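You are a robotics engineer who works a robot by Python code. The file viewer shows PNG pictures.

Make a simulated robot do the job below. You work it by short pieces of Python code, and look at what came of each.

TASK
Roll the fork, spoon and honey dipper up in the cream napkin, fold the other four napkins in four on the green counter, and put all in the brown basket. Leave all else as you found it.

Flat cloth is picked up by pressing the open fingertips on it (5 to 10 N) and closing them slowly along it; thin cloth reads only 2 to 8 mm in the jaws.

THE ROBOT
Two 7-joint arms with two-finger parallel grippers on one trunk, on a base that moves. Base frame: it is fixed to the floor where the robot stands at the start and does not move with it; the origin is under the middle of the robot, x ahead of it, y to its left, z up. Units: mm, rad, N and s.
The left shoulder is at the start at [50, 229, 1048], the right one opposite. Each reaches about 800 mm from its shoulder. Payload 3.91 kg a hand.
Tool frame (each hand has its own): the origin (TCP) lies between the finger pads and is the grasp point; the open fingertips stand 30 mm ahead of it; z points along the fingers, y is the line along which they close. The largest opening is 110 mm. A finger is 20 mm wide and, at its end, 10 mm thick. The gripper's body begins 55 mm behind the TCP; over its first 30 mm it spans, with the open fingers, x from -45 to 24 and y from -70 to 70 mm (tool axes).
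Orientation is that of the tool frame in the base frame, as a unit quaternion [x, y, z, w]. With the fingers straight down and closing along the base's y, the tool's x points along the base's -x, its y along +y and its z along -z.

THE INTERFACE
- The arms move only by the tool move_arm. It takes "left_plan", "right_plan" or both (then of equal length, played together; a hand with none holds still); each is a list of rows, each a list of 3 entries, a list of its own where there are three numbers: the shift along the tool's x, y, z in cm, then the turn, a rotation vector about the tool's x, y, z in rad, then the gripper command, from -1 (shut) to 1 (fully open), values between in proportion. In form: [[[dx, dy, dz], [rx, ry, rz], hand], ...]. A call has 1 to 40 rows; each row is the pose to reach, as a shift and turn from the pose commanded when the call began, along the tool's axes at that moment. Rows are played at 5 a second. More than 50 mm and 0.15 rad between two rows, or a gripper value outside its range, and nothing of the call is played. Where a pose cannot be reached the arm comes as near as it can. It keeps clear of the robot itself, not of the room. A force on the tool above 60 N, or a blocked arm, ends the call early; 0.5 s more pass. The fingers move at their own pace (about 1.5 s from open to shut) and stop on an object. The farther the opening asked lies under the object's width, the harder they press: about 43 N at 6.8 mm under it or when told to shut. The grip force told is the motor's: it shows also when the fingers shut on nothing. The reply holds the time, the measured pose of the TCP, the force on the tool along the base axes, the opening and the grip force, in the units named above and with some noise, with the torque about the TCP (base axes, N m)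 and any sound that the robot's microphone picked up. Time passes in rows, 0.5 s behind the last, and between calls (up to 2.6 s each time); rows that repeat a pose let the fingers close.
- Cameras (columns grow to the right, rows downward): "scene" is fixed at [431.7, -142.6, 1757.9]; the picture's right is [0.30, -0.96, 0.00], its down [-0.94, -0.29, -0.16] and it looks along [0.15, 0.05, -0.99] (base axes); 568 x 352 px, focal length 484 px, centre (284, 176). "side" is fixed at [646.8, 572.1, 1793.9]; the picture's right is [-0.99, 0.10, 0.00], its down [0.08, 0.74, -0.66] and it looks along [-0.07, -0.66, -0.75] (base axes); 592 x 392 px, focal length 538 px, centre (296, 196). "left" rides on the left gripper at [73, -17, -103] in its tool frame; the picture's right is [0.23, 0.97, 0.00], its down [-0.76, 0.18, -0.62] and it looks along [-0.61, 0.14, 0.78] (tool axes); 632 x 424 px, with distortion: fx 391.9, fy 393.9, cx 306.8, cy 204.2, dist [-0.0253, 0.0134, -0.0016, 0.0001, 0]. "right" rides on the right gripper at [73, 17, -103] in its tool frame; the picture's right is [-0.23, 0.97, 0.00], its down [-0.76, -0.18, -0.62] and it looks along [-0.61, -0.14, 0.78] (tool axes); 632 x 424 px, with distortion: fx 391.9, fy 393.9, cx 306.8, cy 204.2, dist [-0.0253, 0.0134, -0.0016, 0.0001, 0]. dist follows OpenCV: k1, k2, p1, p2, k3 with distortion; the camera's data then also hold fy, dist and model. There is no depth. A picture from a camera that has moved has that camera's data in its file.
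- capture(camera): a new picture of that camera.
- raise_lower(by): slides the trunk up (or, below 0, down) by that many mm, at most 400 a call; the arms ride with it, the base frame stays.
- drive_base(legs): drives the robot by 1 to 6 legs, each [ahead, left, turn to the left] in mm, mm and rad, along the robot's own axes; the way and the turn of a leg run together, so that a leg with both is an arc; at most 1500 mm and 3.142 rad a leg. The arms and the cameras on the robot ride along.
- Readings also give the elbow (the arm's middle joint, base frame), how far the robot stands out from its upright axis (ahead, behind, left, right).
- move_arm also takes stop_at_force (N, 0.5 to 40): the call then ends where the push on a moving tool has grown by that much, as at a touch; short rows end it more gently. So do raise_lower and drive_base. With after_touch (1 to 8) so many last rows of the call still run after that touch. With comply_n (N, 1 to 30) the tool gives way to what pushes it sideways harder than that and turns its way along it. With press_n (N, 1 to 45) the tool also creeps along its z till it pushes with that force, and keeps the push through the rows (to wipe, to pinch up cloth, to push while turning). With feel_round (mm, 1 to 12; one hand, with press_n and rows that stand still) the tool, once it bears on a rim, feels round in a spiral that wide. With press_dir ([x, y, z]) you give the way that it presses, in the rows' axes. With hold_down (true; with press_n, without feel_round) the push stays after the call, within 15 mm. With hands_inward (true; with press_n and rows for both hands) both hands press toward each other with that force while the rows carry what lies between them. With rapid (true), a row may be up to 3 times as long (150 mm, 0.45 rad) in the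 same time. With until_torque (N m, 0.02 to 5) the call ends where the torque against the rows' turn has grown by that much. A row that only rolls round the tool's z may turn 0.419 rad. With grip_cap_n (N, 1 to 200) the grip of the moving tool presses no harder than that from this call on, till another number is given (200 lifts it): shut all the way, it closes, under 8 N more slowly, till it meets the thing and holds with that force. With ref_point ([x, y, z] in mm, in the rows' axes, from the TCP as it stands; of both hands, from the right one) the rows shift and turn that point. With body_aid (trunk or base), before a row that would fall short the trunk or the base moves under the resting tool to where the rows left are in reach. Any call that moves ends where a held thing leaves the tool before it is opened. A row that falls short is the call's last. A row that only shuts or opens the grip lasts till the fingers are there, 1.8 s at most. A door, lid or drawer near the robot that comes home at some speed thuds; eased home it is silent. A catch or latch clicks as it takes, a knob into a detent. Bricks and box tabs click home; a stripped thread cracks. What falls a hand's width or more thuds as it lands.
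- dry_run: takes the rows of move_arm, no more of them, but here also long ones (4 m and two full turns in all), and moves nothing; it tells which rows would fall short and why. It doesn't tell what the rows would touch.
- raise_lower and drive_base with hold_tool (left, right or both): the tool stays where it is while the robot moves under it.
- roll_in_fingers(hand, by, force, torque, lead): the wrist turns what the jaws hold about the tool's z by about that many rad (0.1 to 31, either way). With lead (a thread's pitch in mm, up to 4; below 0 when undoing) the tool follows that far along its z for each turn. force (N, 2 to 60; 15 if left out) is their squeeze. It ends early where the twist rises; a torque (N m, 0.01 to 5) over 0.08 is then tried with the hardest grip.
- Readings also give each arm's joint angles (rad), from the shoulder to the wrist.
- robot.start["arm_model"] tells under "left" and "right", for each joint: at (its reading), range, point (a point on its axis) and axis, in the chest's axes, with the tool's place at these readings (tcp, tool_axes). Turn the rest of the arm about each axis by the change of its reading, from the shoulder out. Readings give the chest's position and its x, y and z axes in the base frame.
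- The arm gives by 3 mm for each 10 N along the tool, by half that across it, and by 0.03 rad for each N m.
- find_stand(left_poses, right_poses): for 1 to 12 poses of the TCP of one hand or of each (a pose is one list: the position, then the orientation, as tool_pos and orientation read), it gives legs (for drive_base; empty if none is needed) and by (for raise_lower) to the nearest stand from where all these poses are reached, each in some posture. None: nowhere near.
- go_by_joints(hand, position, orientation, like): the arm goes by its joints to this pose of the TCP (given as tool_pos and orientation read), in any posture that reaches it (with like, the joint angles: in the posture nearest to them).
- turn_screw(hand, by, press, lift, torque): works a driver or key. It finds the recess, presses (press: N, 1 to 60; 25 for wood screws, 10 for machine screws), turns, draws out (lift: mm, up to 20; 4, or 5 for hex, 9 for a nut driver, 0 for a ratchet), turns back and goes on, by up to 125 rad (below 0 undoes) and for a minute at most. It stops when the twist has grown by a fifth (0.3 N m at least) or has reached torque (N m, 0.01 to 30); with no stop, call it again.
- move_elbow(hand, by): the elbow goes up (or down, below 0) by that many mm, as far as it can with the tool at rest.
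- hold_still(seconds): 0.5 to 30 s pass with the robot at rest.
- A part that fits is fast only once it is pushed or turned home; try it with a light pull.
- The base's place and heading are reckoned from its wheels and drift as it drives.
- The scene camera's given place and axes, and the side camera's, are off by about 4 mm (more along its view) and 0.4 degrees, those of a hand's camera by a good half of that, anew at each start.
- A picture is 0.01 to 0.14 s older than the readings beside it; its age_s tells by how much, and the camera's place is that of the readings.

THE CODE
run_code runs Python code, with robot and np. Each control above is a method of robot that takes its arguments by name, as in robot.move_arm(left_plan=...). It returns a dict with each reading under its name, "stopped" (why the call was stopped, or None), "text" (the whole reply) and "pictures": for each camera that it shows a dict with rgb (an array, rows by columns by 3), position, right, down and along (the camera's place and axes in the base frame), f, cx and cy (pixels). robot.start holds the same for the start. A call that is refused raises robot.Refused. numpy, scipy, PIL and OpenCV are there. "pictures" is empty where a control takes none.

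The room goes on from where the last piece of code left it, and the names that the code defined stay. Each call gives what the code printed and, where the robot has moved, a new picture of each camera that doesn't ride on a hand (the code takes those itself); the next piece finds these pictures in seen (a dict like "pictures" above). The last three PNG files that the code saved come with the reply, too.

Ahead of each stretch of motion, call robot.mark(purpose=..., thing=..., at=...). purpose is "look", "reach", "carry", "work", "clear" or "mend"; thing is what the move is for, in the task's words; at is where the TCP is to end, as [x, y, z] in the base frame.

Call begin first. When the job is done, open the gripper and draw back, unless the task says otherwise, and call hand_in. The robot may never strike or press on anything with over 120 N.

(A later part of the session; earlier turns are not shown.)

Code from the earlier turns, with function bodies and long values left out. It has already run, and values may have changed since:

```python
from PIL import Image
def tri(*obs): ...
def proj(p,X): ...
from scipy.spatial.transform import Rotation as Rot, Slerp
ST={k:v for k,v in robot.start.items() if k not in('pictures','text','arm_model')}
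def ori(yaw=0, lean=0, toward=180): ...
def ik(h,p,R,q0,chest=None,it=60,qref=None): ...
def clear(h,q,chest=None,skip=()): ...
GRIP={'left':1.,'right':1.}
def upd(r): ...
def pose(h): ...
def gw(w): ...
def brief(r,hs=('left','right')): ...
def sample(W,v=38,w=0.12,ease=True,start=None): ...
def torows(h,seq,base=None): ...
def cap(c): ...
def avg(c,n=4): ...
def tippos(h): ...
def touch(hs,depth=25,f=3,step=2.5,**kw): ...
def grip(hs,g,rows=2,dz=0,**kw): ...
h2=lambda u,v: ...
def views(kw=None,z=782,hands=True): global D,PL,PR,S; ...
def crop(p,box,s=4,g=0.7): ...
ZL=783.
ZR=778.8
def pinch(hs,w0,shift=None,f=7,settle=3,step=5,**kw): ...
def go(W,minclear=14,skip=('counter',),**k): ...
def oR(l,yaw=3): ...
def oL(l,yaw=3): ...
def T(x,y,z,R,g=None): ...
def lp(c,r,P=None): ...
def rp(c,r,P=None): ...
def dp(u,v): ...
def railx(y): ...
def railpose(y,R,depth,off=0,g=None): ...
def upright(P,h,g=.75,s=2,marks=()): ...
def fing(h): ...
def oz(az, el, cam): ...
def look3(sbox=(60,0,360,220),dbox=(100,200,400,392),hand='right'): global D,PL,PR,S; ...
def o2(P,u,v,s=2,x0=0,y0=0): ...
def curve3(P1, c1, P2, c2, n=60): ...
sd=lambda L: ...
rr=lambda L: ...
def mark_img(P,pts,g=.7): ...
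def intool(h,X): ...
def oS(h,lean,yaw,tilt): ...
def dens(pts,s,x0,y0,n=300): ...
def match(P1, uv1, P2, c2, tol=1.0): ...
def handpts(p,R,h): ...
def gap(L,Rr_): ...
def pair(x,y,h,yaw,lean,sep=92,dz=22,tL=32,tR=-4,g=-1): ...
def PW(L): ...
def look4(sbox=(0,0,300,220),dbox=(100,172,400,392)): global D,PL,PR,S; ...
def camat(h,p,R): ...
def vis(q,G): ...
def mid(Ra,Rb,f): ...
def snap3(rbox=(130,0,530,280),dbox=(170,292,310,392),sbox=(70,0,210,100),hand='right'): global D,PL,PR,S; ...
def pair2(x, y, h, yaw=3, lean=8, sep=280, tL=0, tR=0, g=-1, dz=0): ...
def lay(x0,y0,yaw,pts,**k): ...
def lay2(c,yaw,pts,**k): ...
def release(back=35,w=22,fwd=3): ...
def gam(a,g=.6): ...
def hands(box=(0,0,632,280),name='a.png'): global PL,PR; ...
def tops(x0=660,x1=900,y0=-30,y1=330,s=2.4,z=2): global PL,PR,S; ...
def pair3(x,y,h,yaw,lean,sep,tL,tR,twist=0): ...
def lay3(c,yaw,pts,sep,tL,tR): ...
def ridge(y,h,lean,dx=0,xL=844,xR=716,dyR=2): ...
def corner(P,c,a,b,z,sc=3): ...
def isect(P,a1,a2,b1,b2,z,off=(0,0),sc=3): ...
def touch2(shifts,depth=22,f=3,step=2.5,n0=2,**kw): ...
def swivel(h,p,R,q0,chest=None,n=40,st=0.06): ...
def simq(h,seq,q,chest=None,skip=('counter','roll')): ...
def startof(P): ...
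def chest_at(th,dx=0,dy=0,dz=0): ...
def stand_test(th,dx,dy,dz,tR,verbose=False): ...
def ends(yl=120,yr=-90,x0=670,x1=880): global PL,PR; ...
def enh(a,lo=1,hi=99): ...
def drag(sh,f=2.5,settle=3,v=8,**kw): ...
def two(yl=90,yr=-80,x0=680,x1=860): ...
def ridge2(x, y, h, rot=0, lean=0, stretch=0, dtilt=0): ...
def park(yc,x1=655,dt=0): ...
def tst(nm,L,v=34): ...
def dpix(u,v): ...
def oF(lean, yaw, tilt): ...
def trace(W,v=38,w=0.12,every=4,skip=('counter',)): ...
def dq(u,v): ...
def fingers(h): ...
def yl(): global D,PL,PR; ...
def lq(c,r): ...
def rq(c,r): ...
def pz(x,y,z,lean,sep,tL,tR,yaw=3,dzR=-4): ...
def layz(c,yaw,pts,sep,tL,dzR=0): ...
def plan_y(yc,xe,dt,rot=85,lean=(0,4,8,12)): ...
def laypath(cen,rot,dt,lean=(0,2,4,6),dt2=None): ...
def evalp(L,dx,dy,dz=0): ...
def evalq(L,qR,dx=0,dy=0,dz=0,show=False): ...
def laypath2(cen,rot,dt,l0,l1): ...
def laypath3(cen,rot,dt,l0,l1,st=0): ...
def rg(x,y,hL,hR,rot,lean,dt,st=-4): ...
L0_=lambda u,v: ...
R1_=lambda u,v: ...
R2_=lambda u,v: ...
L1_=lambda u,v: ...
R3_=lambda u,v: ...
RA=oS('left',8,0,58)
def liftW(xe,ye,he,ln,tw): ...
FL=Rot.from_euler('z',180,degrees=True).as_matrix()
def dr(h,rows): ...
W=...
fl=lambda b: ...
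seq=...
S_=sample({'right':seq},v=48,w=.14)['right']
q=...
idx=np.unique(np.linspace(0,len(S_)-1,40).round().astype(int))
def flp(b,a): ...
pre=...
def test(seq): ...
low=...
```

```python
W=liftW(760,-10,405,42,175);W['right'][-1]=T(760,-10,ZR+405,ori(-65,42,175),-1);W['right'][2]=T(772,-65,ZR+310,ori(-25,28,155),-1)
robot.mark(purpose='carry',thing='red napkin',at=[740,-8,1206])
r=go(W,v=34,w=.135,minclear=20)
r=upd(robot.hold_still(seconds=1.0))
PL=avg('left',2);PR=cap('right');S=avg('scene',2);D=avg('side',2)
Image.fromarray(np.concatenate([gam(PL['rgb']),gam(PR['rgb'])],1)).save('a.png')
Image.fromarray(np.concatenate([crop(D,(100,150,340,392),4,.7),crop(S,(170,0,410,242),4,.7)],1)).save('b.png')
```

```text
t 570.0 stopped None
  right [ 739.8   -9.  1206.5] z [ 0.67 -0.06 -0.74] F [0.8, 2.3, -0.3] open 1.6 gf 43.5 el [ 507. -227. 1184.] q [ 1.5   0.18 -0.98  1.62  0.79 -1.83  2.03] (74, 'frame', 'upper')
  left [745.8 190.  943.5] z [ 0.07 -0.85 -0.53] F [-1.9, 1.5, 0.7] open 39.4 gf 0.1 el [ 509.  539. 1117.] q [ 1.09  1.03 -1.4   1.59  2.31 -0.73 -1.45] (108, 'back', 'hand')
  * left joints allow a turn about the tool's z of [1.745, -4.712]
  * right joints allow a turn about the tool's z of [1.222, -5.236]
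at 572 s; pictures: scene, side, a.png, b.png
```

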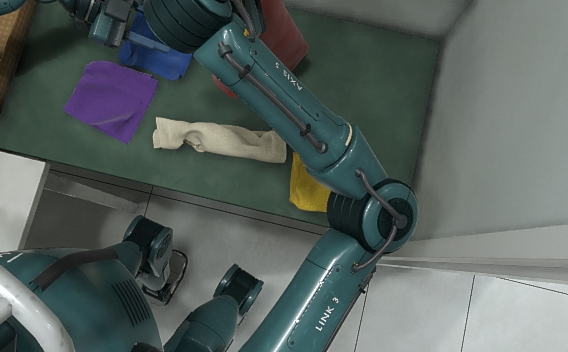

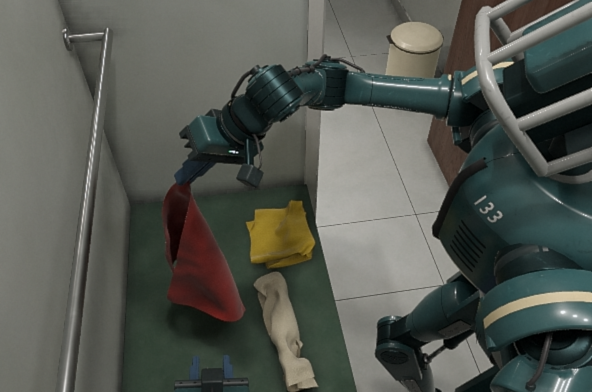

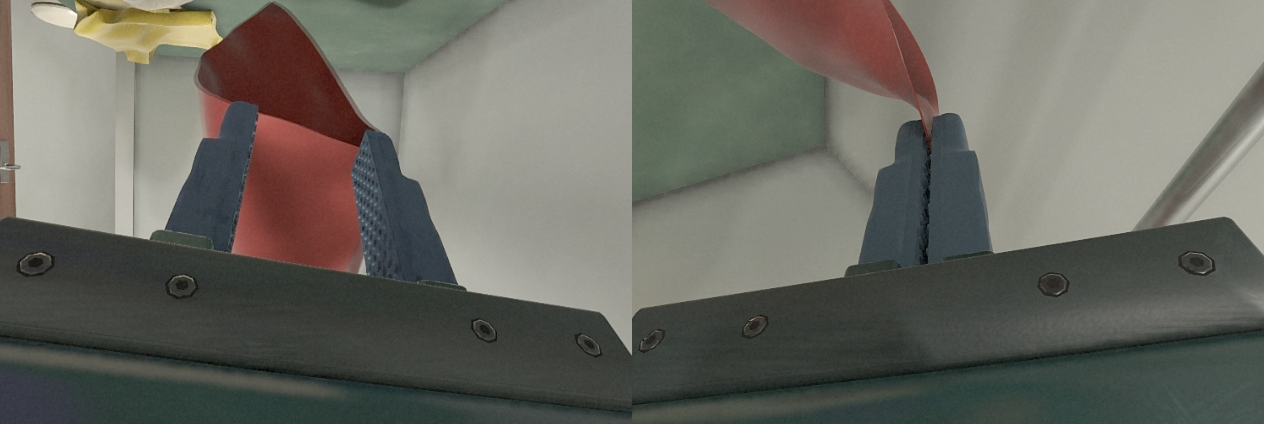

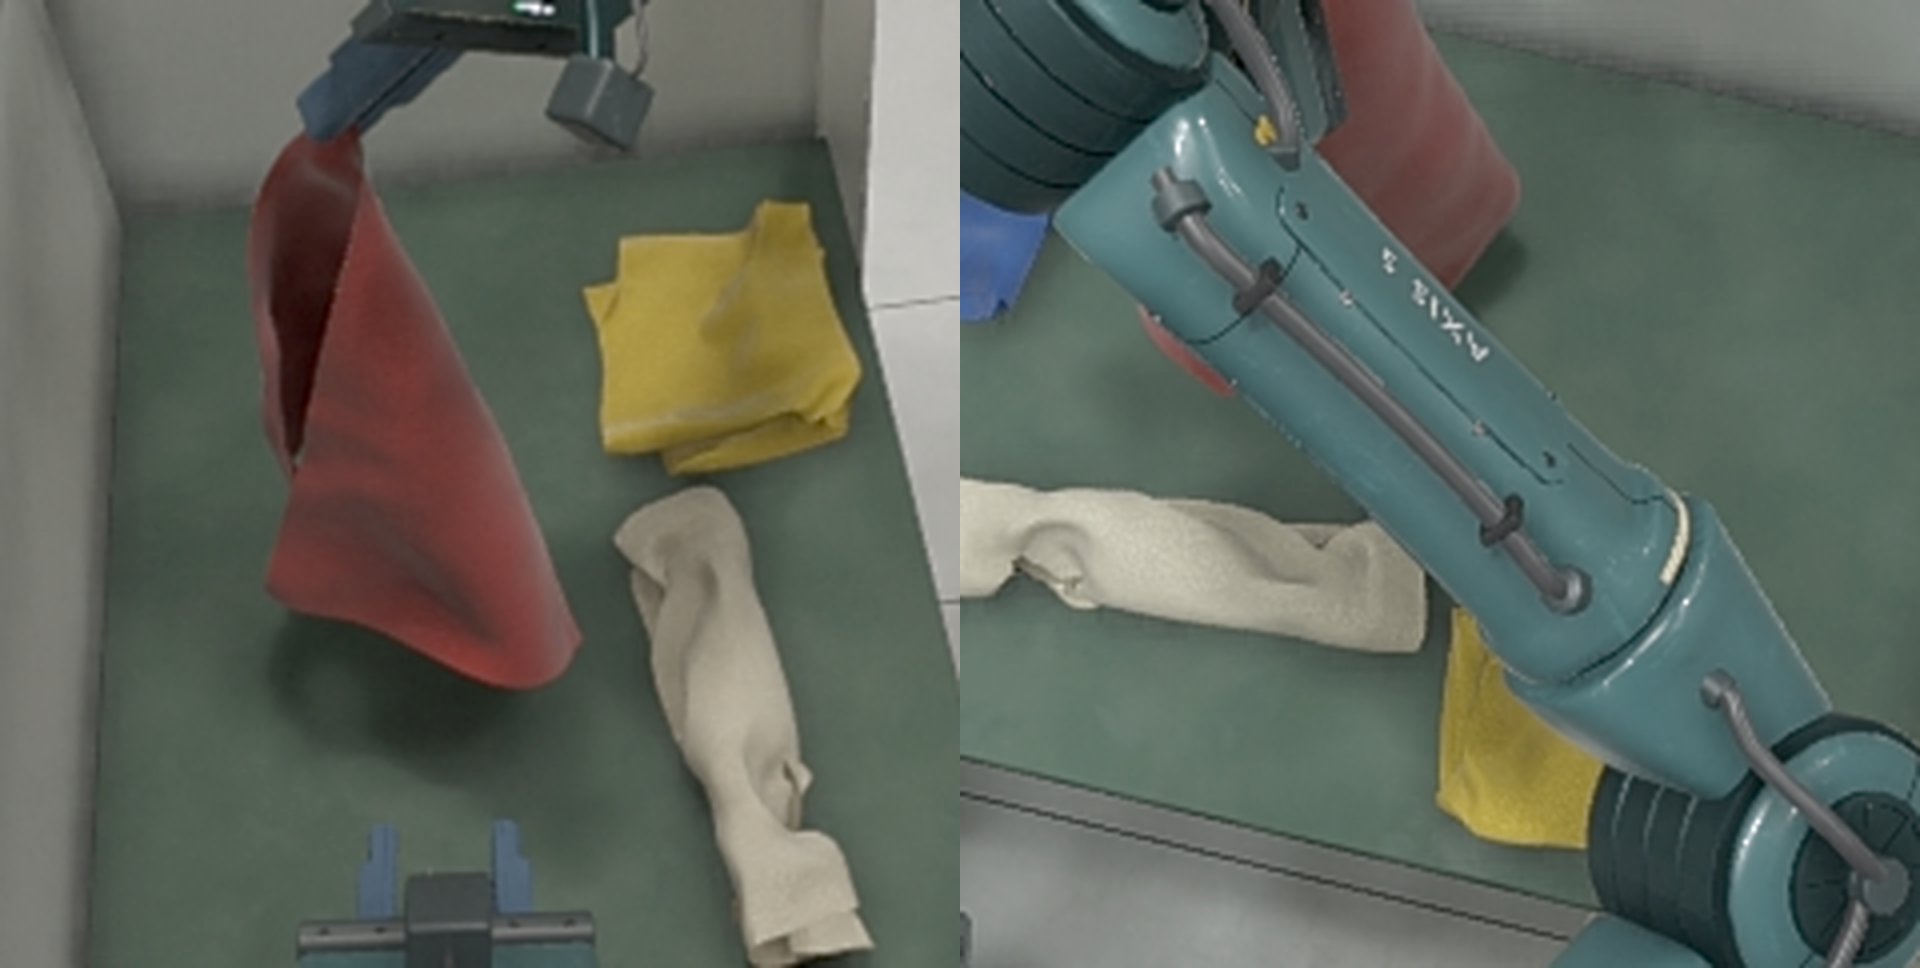

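```python
PL=avg('left',4);D=avg('side',6)
Image.fromarray(np.concatenate([crop(PL,(170,0,440,280),3,.5),crop(D,(140,170,280,338),5,.5)],1)).save('a.png')
def curve(P,pts,Q,uvs):
    hl=np.array(pts,float);t=np.linspace(0,len(hl)-1,300);hl=np.c_[np.interp(t,range(len(hl)),hl[:,0]),np.interp(t,range(len(hl)),hl[:,1])]
    for uv in uvs: print(uv,min((tri((Q,*uv),(P,*w)) for w in hl),key=lambda x:x[1][0]))
curve(PL,[(400,158),(357,147),(300,127),(255,110),(215,97),(198,85)],D,[(167,297.5),(180,302),(195,307),(212,317),(228,322)])
```

```text
(167, 297.5) (array([828.9,  33.9, 929.3]), [0.0, 0.0])
(180, 302) (array([805.6,  43.7, 925.6]), [0.1, 0.1])
(195, 307) (array([778.7,  53.5, 919.9]), [0.0, 0.0])
(212, 317) (array([748.6,  73.7, 913.5]), [0.1, 0.1])
(228, 322) (array([720.4,  82.7, 906.1]), [0.1, 0.1])
at 574 s; pictures: a.png
```

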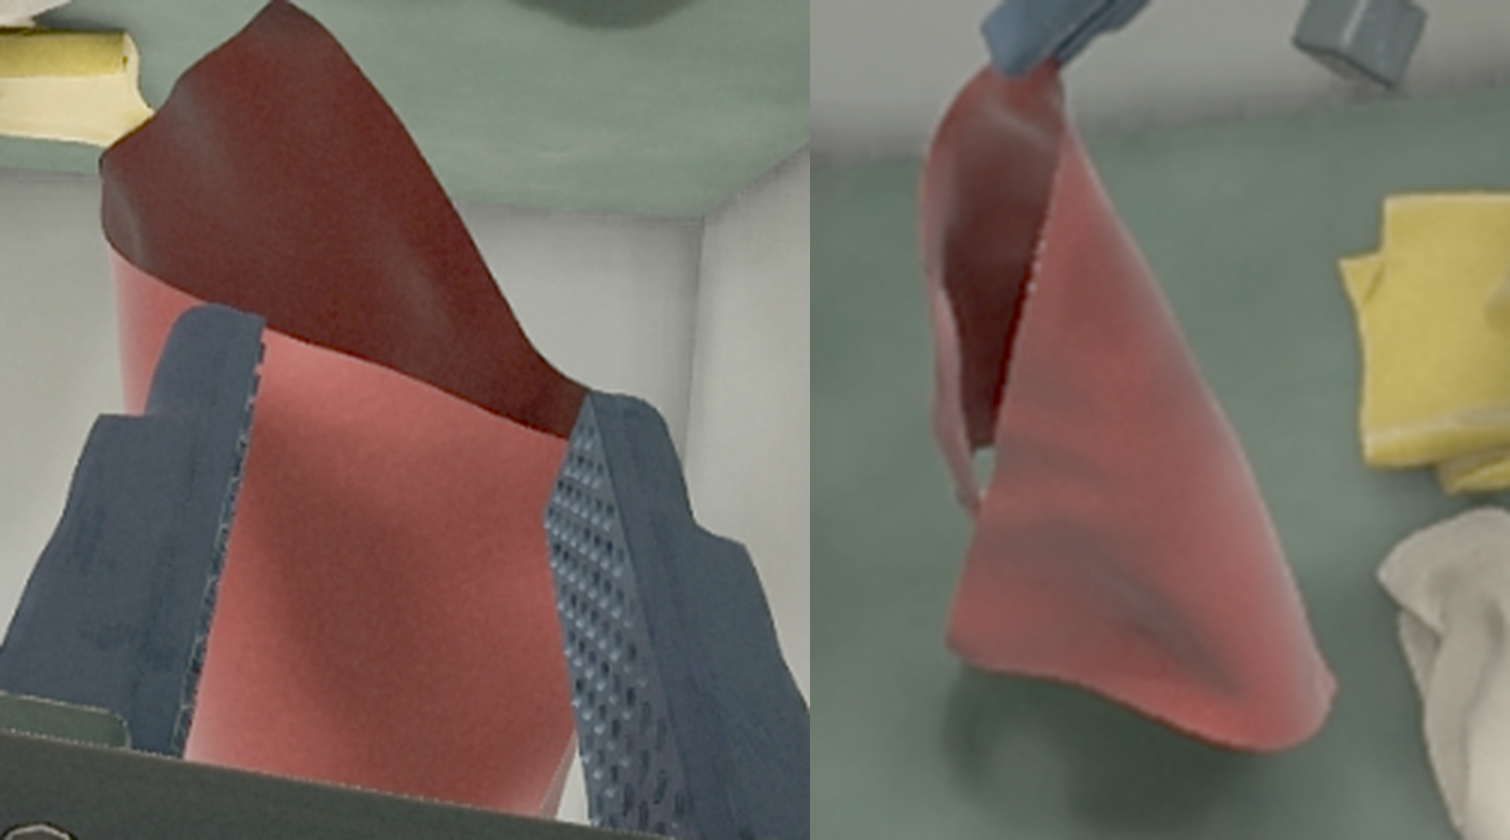

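```python
RA=oS('left',0,-25,76)
W={'right':[T(730,-8,ZR+405,ori(-22,40,177),-1),T(705,-5,ZR+405,ori(22,36,180),-1)],
   'left':[T(742,175,ZL+150,mid(pose('left')[1],RA,.5),gw(40)),T(732,178,ZL+155,RA,gw(40))]}
trace(W,v=30,w=.12,every=4)
```

```text
right 3 0 [ 1.54  0.22 -1.03  1.68  0.88 -1.82  1.72] [ 502. -239. 1196.] (61, 'part', 'upper')
    right 7 0 [ 1.59  0.26 -1.08  1.73  0.99 -1.81  1.34] [ 497. -251. 1211.] (50, 'part', 'upper')
    right 11 0 [ 1.64  0.3  -1.11  1.76  1.09 -1.79  0.95] [ 492. -260. 1225.] (42, 'frame', 'upper')
    right 14 0 [ 1.66  0.31 -1.13  1.76  1.14 -1.78  0.73] [ 490. -262. 1232.] (39, 'frame', 'upper')
  worst (39, 'frame', 'upper', 13)
    left 3 0 [ 1.05  0.98 -1.33  1.44  2.45 -0.94 -1.61] [ 516.  529. 1105.] (95, 'back', 'hand')
    left 7 0 [ 1.04  0.89 -1.3   1.26  2.55 -1.18 -1.73] [ 528.  509. 1094.] (83, 'back', 'hand')
    left 11 0 [ 1.05  0.79 -1.29  1.06  2.6  -1.41 -1.81] [ 543.  483. 1084.] (63, 'back', 'fore')
    left 14 0 [ 1.05  0.73 -1.29  0.95  2.63 -1.53 -1.85] [ 551.  467. 1079.] (51, 'back', 'fore')
  worst (51, 'back', 'fore', 14)
every row is in reach
gap 271.1
at 574 s; pictures: scene, side
```

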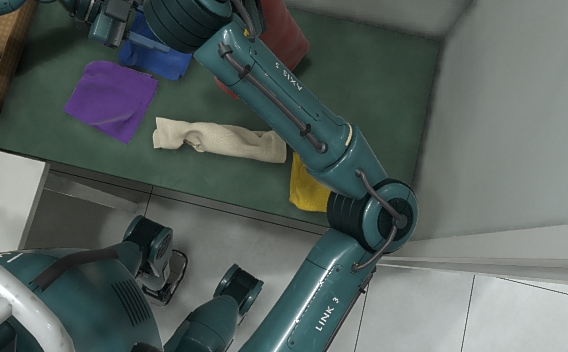

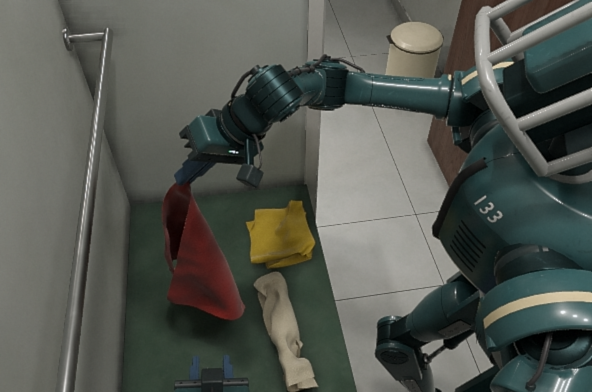

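```python
robot.mark(purpose='reach',thing='red napkin',at=[744,204,945])
r=go(W,v=30,w=.12,minclear=20)
r=upd(robot.hold_still(seconds=1.0))
PL=avg('left',3);PR=cap('right');S=avg('scene',2);D=avg('side',4)
Image.fromarray(np.concatenate([gam(PL['rgb']),gam(PR['rgb'])],1)).save('a.png')
Image.fromarray(np.concatenate([crop(D,(120,150,360,392),4,.6),crop(S,(170,0,410,242),4,.7)],1)).save('b.png')
```

```text
t 577.4 stopped None
  right [ 687.3   -5.3 1207.9] z [ 0.58  0.   -0.81] F [1.1, 1.8, 0.3] open 1.6 gf 43.1 el [ 487. -266. 1241.] q [ 1.7   0.32 -1.17  1.76  1.18 -1.75  0.74] (36, 'frame', 'upper')
  left [743.7 204.5 945.2] z [-0.4  -0.88 -0.24] F [-1.6, 1.4, 0.4] open 39.4 gf 0.1 el [ 544.  466. 1063.] q [ 0.98  0.72 -1.12  0.97  2.52 -1.56 -1.79] (52, 'back', 'fore')
  * left joints allow a turn about the tool's z of [1.222, -4.887]
  * right joints allow a turn about the tool's z of [2.443, -3.84]
at 579 s; pictures: scene, side, a.png, b.png
```

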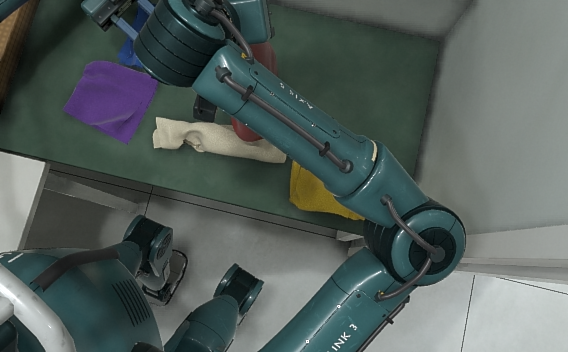

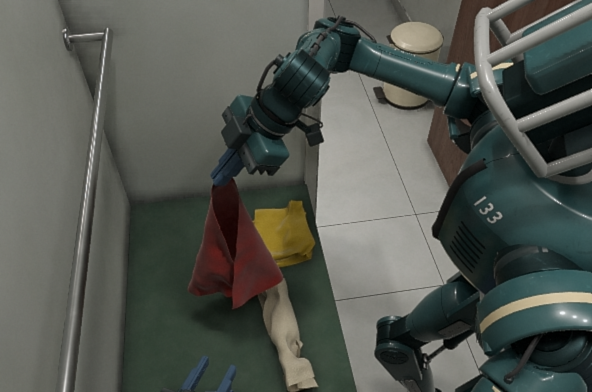

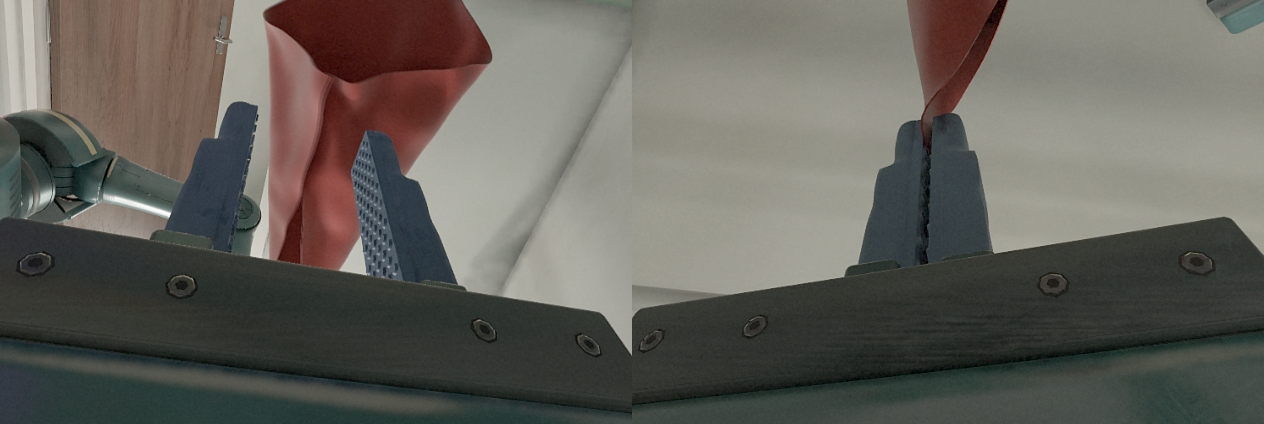

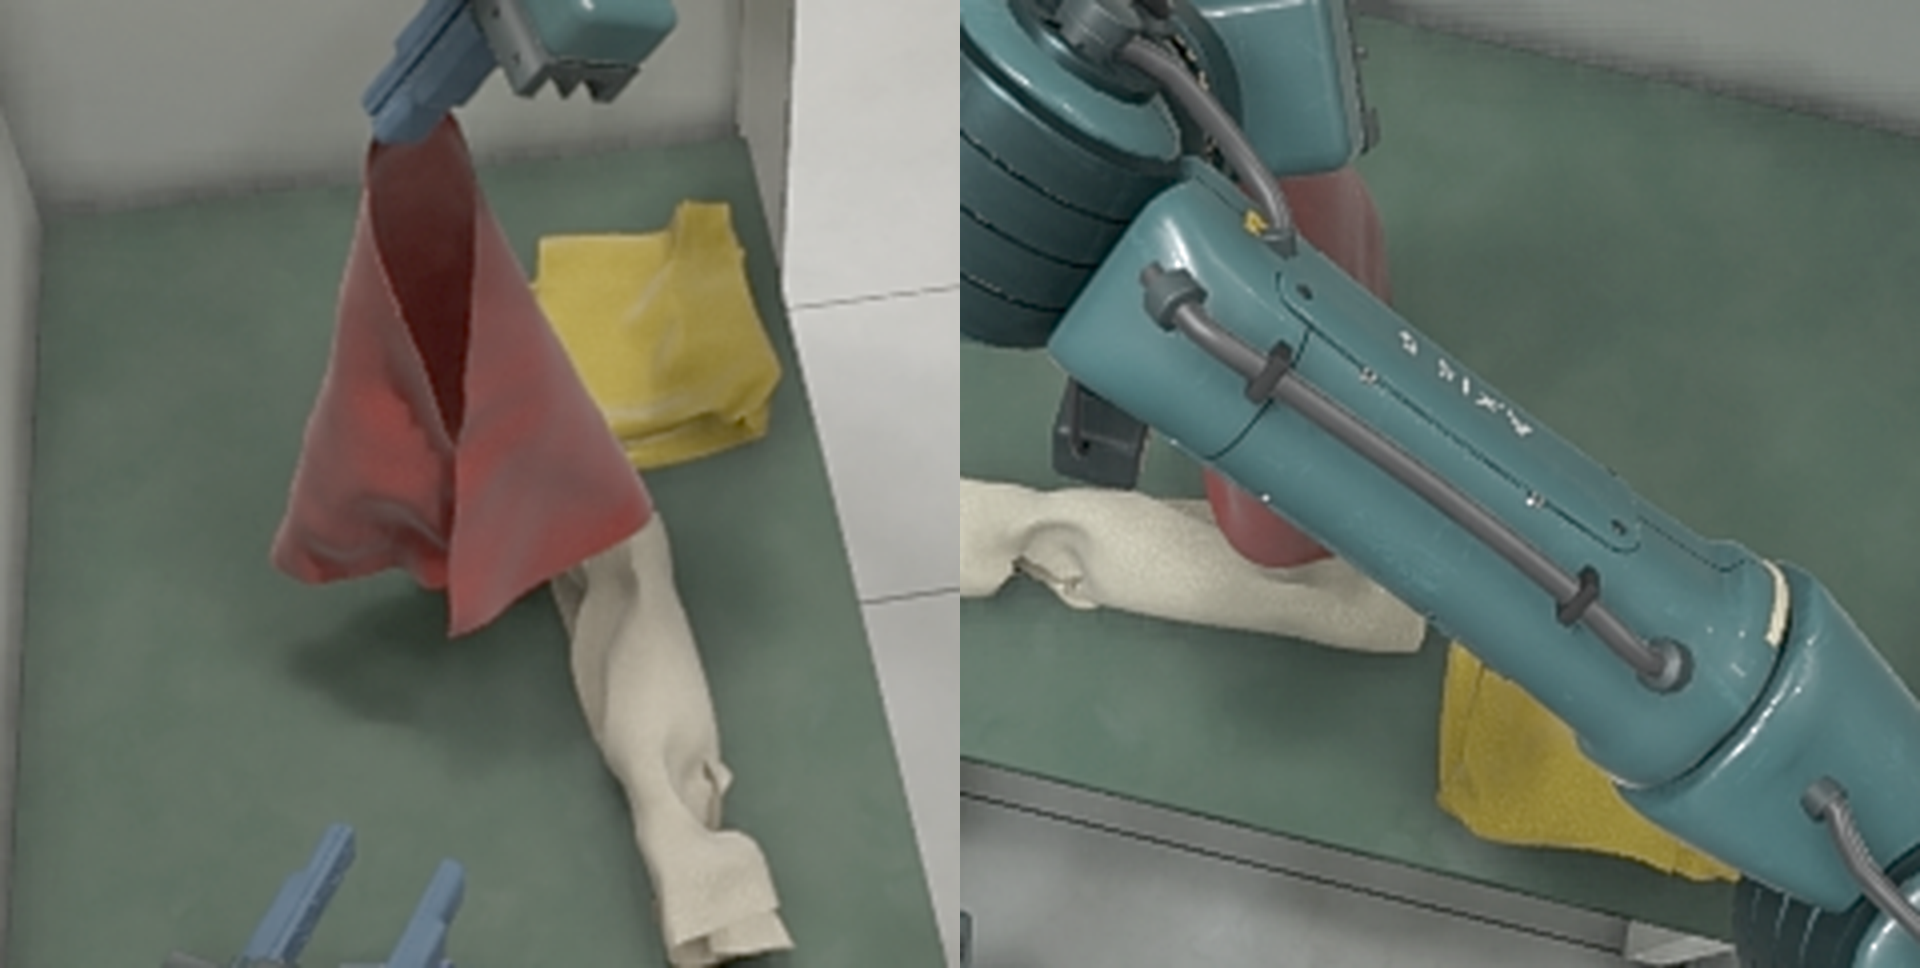

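```python
PLa=PL
Image.fromarray(np.concatenate([crop(PL,(240,0,440,200),5,.5),crop(D,(200,240,300,340),10,.5)],1)[:,:1990]).save('a.png')
print('A',tri((PL,333,80),(D,232.7,309)))
curve(PL,[(333,80),(320,70),(305,50),(285,32),(268,22)],D,[(238,306.5),(245,302),(255,296.5),(270,288)])
curve(PL,[(333,80),(326,100),(320,130),(310,160),(303,195),(285,240)],D,[(233,298),(233.5,285),(234.5,265)])
```

```text
A (array([706.9,  69. , 925.1]), [2.9, 2.9])
(238, 306.5) (array([700.1,  63.3, 924.4]), [0.0, 0.0])
(245, 302) (array([687.1,  53.3, 921.1]), [0.0, 0.0])
(255, 296.5) (array([668.4,  38.6, 912.8]), [0.1, 0.1])
(270, 288) (array([638.9,  18. , 904.7]), [0.0, 0.0])
(233, 298) (array([704.6,  78.7, 980.7]), [0.0, 0.0])
(233.5, 285) (array([ 701.6,   66.2, 1002. ]), [0.0, 0.0])
(234.5, 265) (array([ 694.8,   58.9, 1050.5]), [0.7, 0.7])
at 579 s; pictures: a.png
```

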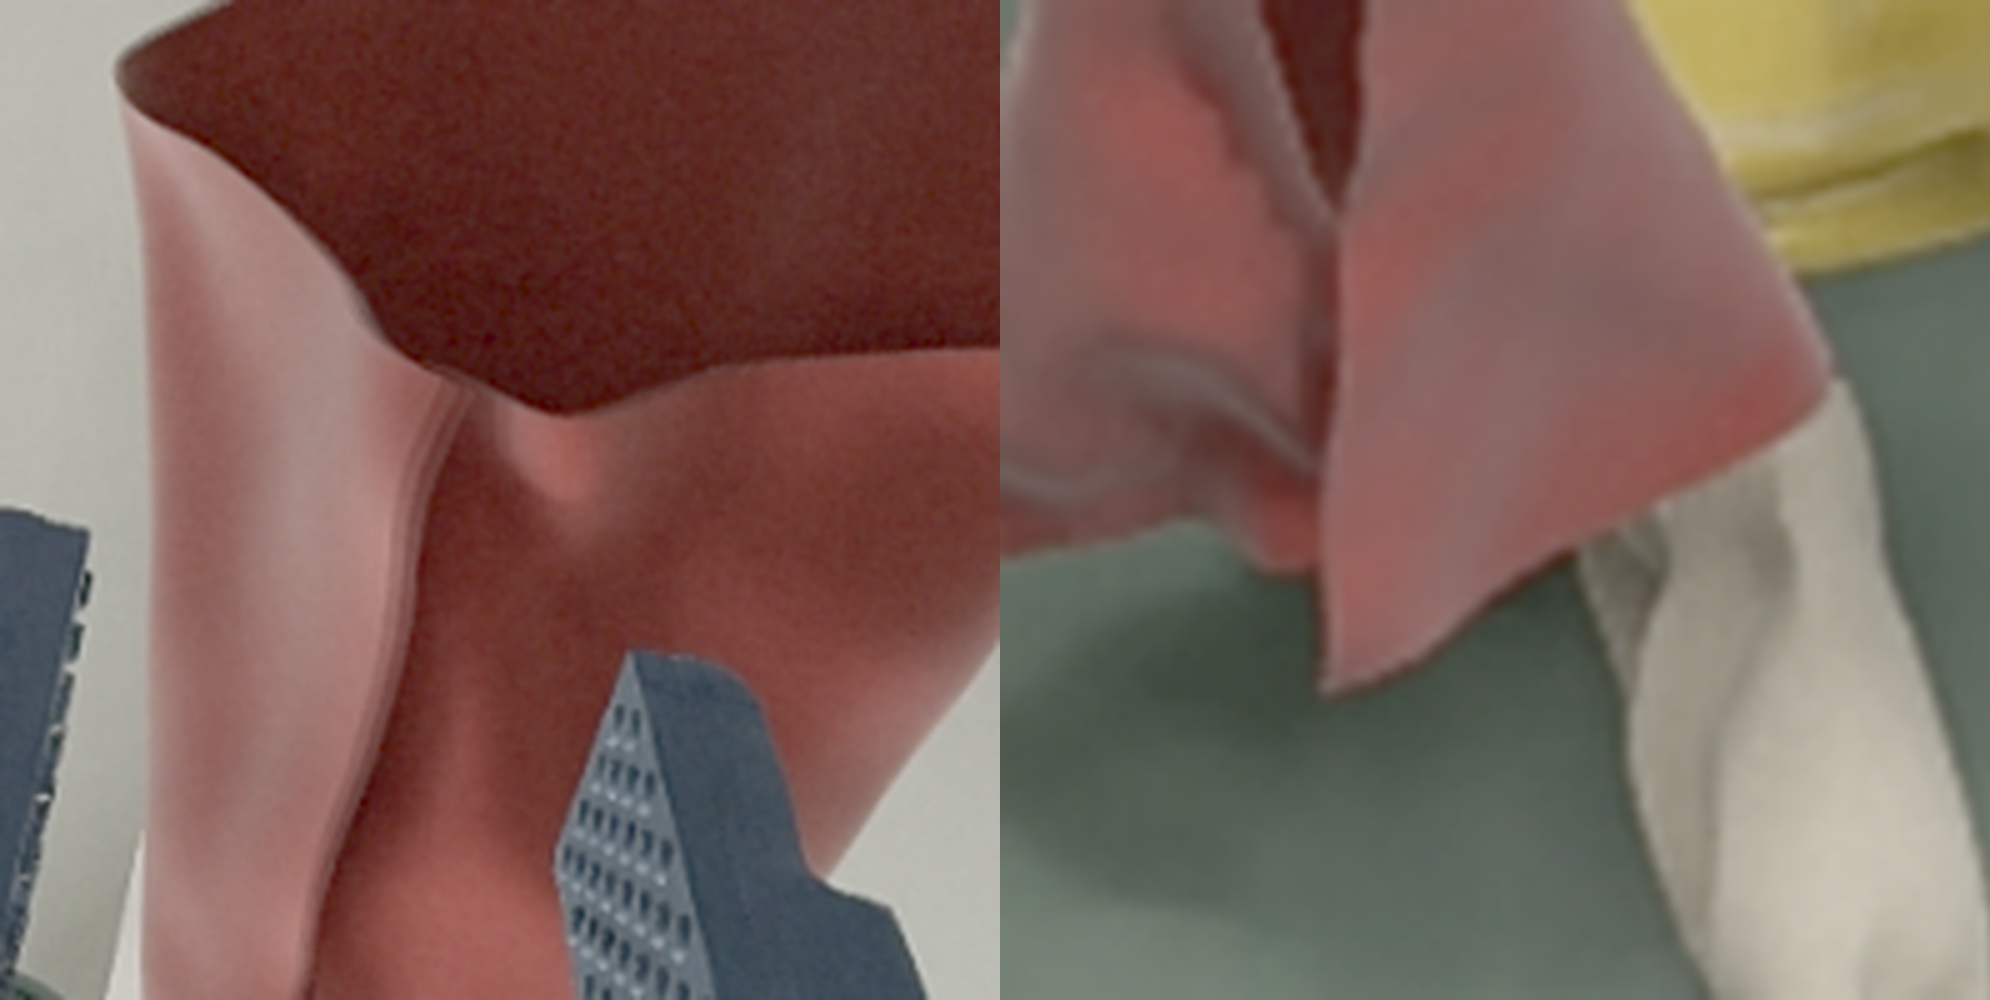

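```python
RA=oS('left',0,-26,76)
robot.mark(purpose='reach',thing='red napkin',at=[736,138,948])
r=go({'left':[T(724,113,941,RA,gw(34))]},v=25,minclear=20)
PLb=cap('left');D=avg('side',3);PLc=cap('left')
Image.fromarray(np.concatenate([crop(PLb,(200,0,420,220),4,.5),crop(D,(190,250,300,360),8,.5)],1)).save('a.png');print(tippos('left'))
```

```text
t 580.9 stopped None
  left [736.7 138.4 948.6] z [-0.43 -0.87 -0.24] F [-1.6, 1.3, 0.4] open 33.5 gf 0.1 el [ 555.  437. 1055.] q [ 0.98  0.61 -1.12  1.01  2.46 -1.46 -1.72] (59, 'back', 'fore')
  * left joints allow a turn about the tool's z of [1.396, -4.887]
[723.90612671 112.25940952 941.32082863]
at 581 s; pictures: scene, side, a.png
```

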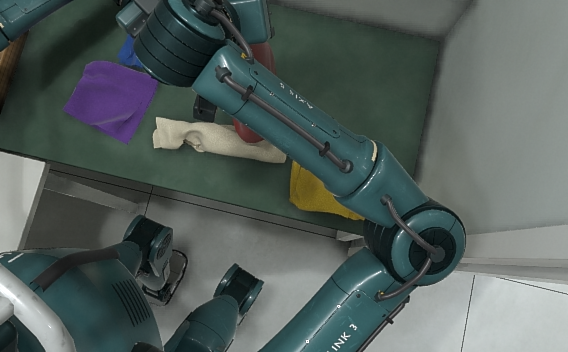

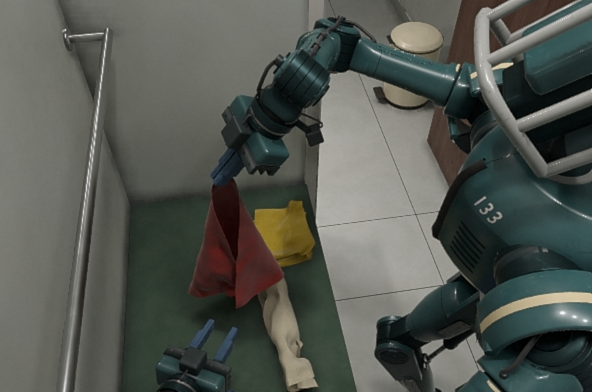

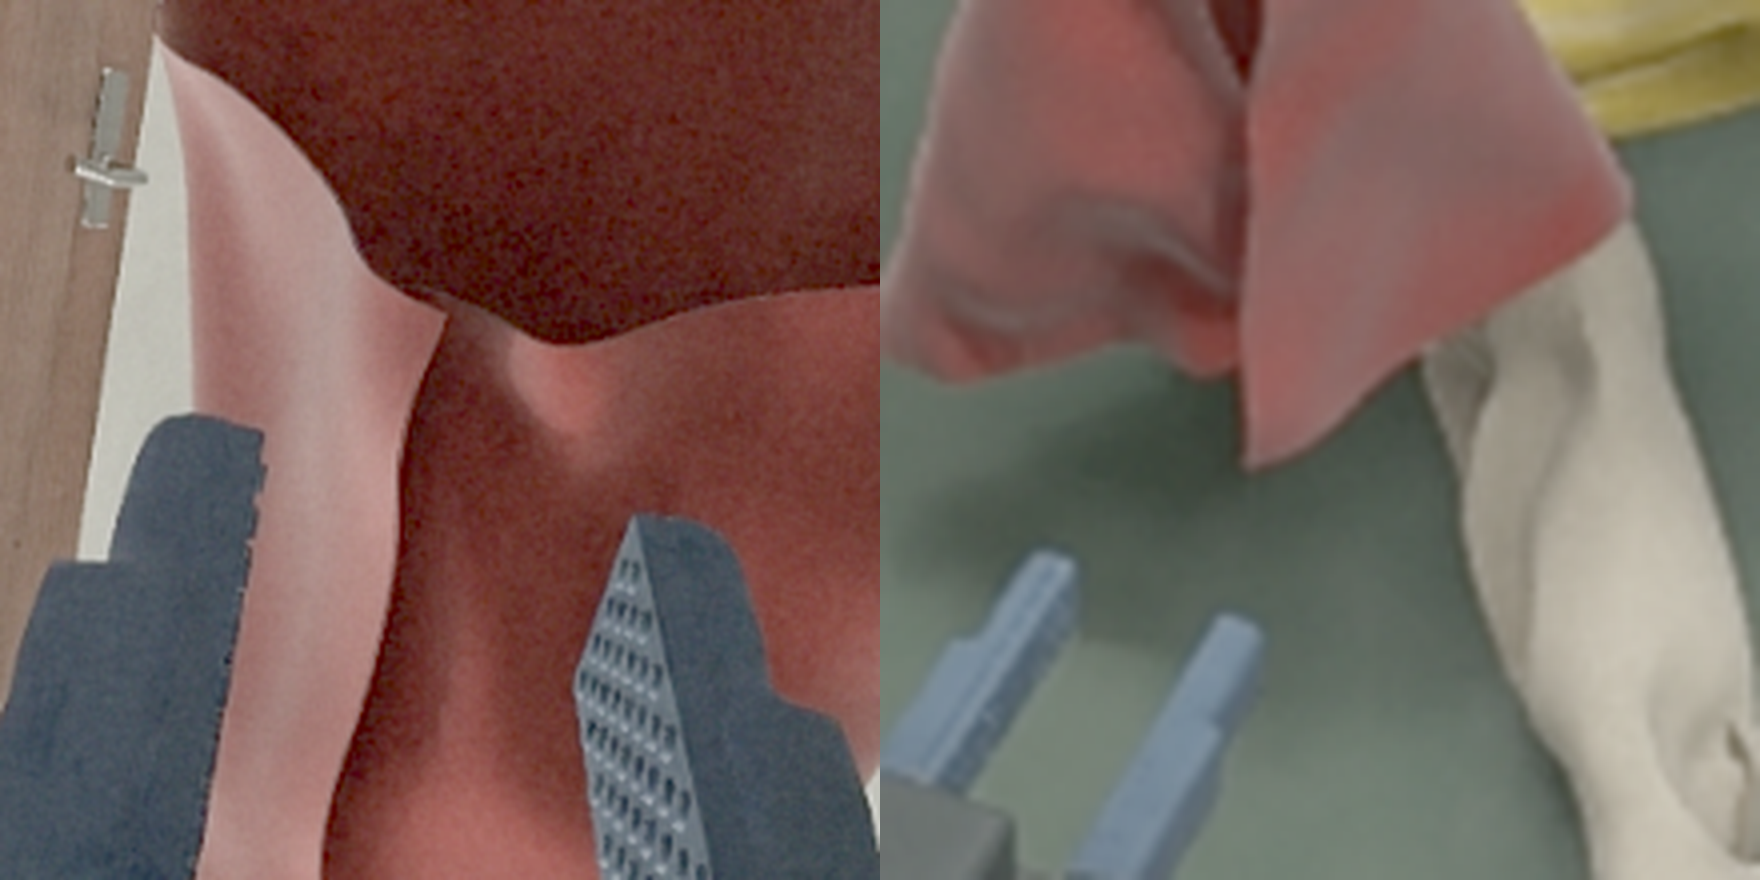

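```python
p,R=pose('left')
pr=np.array([proj(D,p+R@np.array([0,s*21,29]))[0] for s in (1,-1)]);print(pr)
obs=np.array([(211.9,320.6),(235,328.4)]);off=(pr[np.argsort(pr[:,0])]-obs).mean(0);print(off)
Apt,e=tri((PLb,311.25,78.75),(D,236.5+off[0],308.75+off[1]));print(Apt,e,'tool',R.T@(Apt-p))
for uv in ((242,306),(250,299)):
    hl=np.array([(311.25,78.75),(295,69),(288,60),(282,46),(265,28),(245,15)],float);t=np.linspace(0,len(hl)-1,300);hl=np.c_[np.interp(t,range(len(hl)),hl[:,0]),np.interp(t,range(len(hl)),hl[:,1])]
    b=min((tri((D,uv[0]+off[0],uv[1]+off[1]),(PLb,*w)) for w in hl),key=lambda x:x[1][0]);print(b,R.T@(b[0]-p))
print([np.round(proj(PLb,p+R@np.array([10,s*16.75,30])),1) for s in (-1,1)],[(200+262/4,432/4),(200+637/4,515/4)])
```

```text
[[213.22484484 324.22836386]
 [235.19440528 331.81843533]]
[0.75962506 3.5233996 ]
[703.3  73.  922. ] [1.4, 1.4] tool [ 7.98836604 -1.25681407 77.68453145]
(array([691.9,  67.7, 919.6]), [0.0, 0.0]) [ 7.93876426 -9.16631107 87.74670799]
(array([676.9,  51.1, 913.7]), [0.0, 0.0]) [  8.43939393 -15.34231211 110.03967507]
[array([[268.7, 111.1]]), array([[356.7, 130. ]])] [(265.5, 108.0), (359.25, 128.75)]
at 581 s; pictures: none, as the robot has not moved
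```

```python
robot.mark(purpose='reach',thing='red napkin',at=[702,83,932])
r=go({'left':[(p+R@np.array([0,-7,66.5]),R,gw(30))]},v=20,minclear=20)
PLb=cap('left');D=avg('side',3)
Image.fromarray(np.concatenate([crop(PLb,(200,0,420,220),4,.5),crop(D,(190,250,300,360),8,.5)],1)).save('a.png');print(tippos('left'))
```

```text
t 582.3 stopped None
  left [702.   84.2 932.7] z [-0.43 -0.87 -0.24] F [-1.5, 1.3, 0.6] open 30.4 gf 0.1 el [ 549.  428. 1039.] q [ 0.93  0.58 -1.14  1.16  2.43 -1.28 -1.68] (67, 'roll', 'hand')
  * left joints allow a turn about the tool's z of [1.396, -4.887]
[689.17276319  58.0825422  925.39654918]
at 582 s; pictures: scene, side, a.png
```

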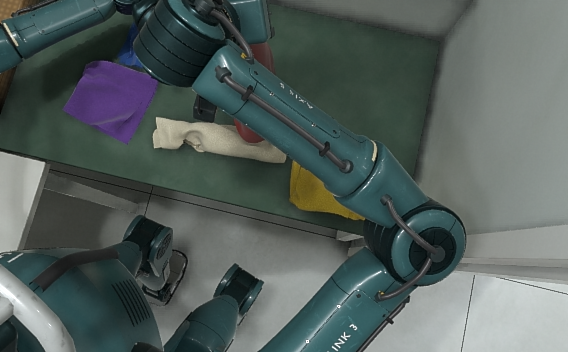

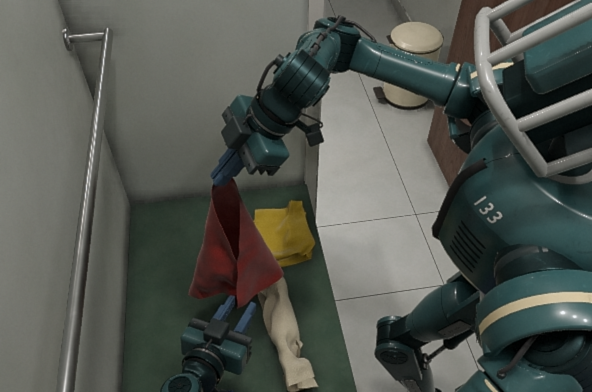

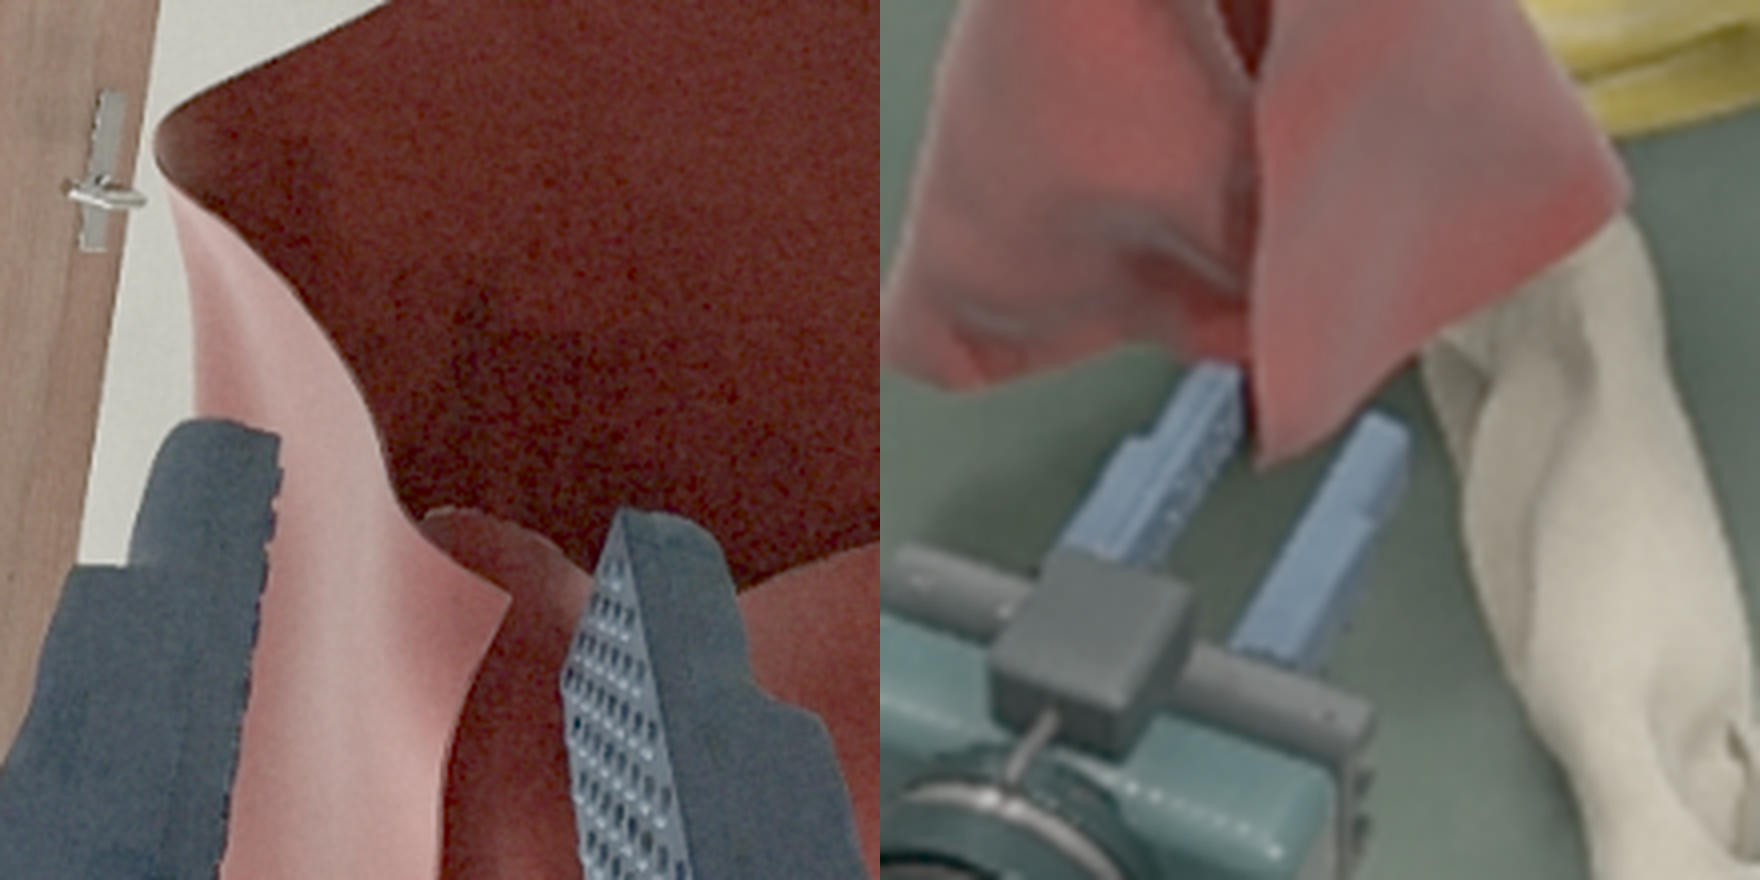

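```python
p,R=pose('left');Apt,e=tri((PLb,327.5,149.3),(D,238.1+off[0],308.75+off[1]));tl=R.T@(Apt-p);print(tl,e)
dz=float(np.clip(tl[2]-11,0,5));dx=float(np.clip(tl[0]-7,-4,4))
q_=p+R@np.array([dx,-2,dz])
r=upd(robot.move_arm(left_plan=torows('left',[(q_,R,gw(22)),(q_,R,-1),(q_,R,-1),(q_,R,-1)])));GRIP['left']=-1;brief(r,['left'])
PLb=cap('left');D=avg('side',3)
Image.fromarray(np.concatenate([crop(PLb,(200,0,420,220),4,.5),crop(D,(190,250,300,360),8,.5)],1)).save('a.png');print(tippos('left'))
```

```text
[ 9.0494416   3.63814312 13.64153662] [1.3, 1.3]
t 583.6 stopped None
  left [699.7  83.1 930. ] z [-0.43 -0.87 -0.24] F [-1.5, 1.3, 0.5] open 1.6 gf 42.6 el [ 548.  429. 1038.] q [ 0.92  0.58 -1.14  1.17  2.43 -1.28 -1.68] (64, 'roll', 'hand')
  * left_mean force [-1.45, 1.31, 0.45]
  * right_mean force [1.07, 1.84, 0.23]
  * left joints allow a turn about the tool's z of [1.396, -4.887]
[686.87276319  56.9825422  922.69654918]
at 584 s; pictures: scene, side, a.png
```

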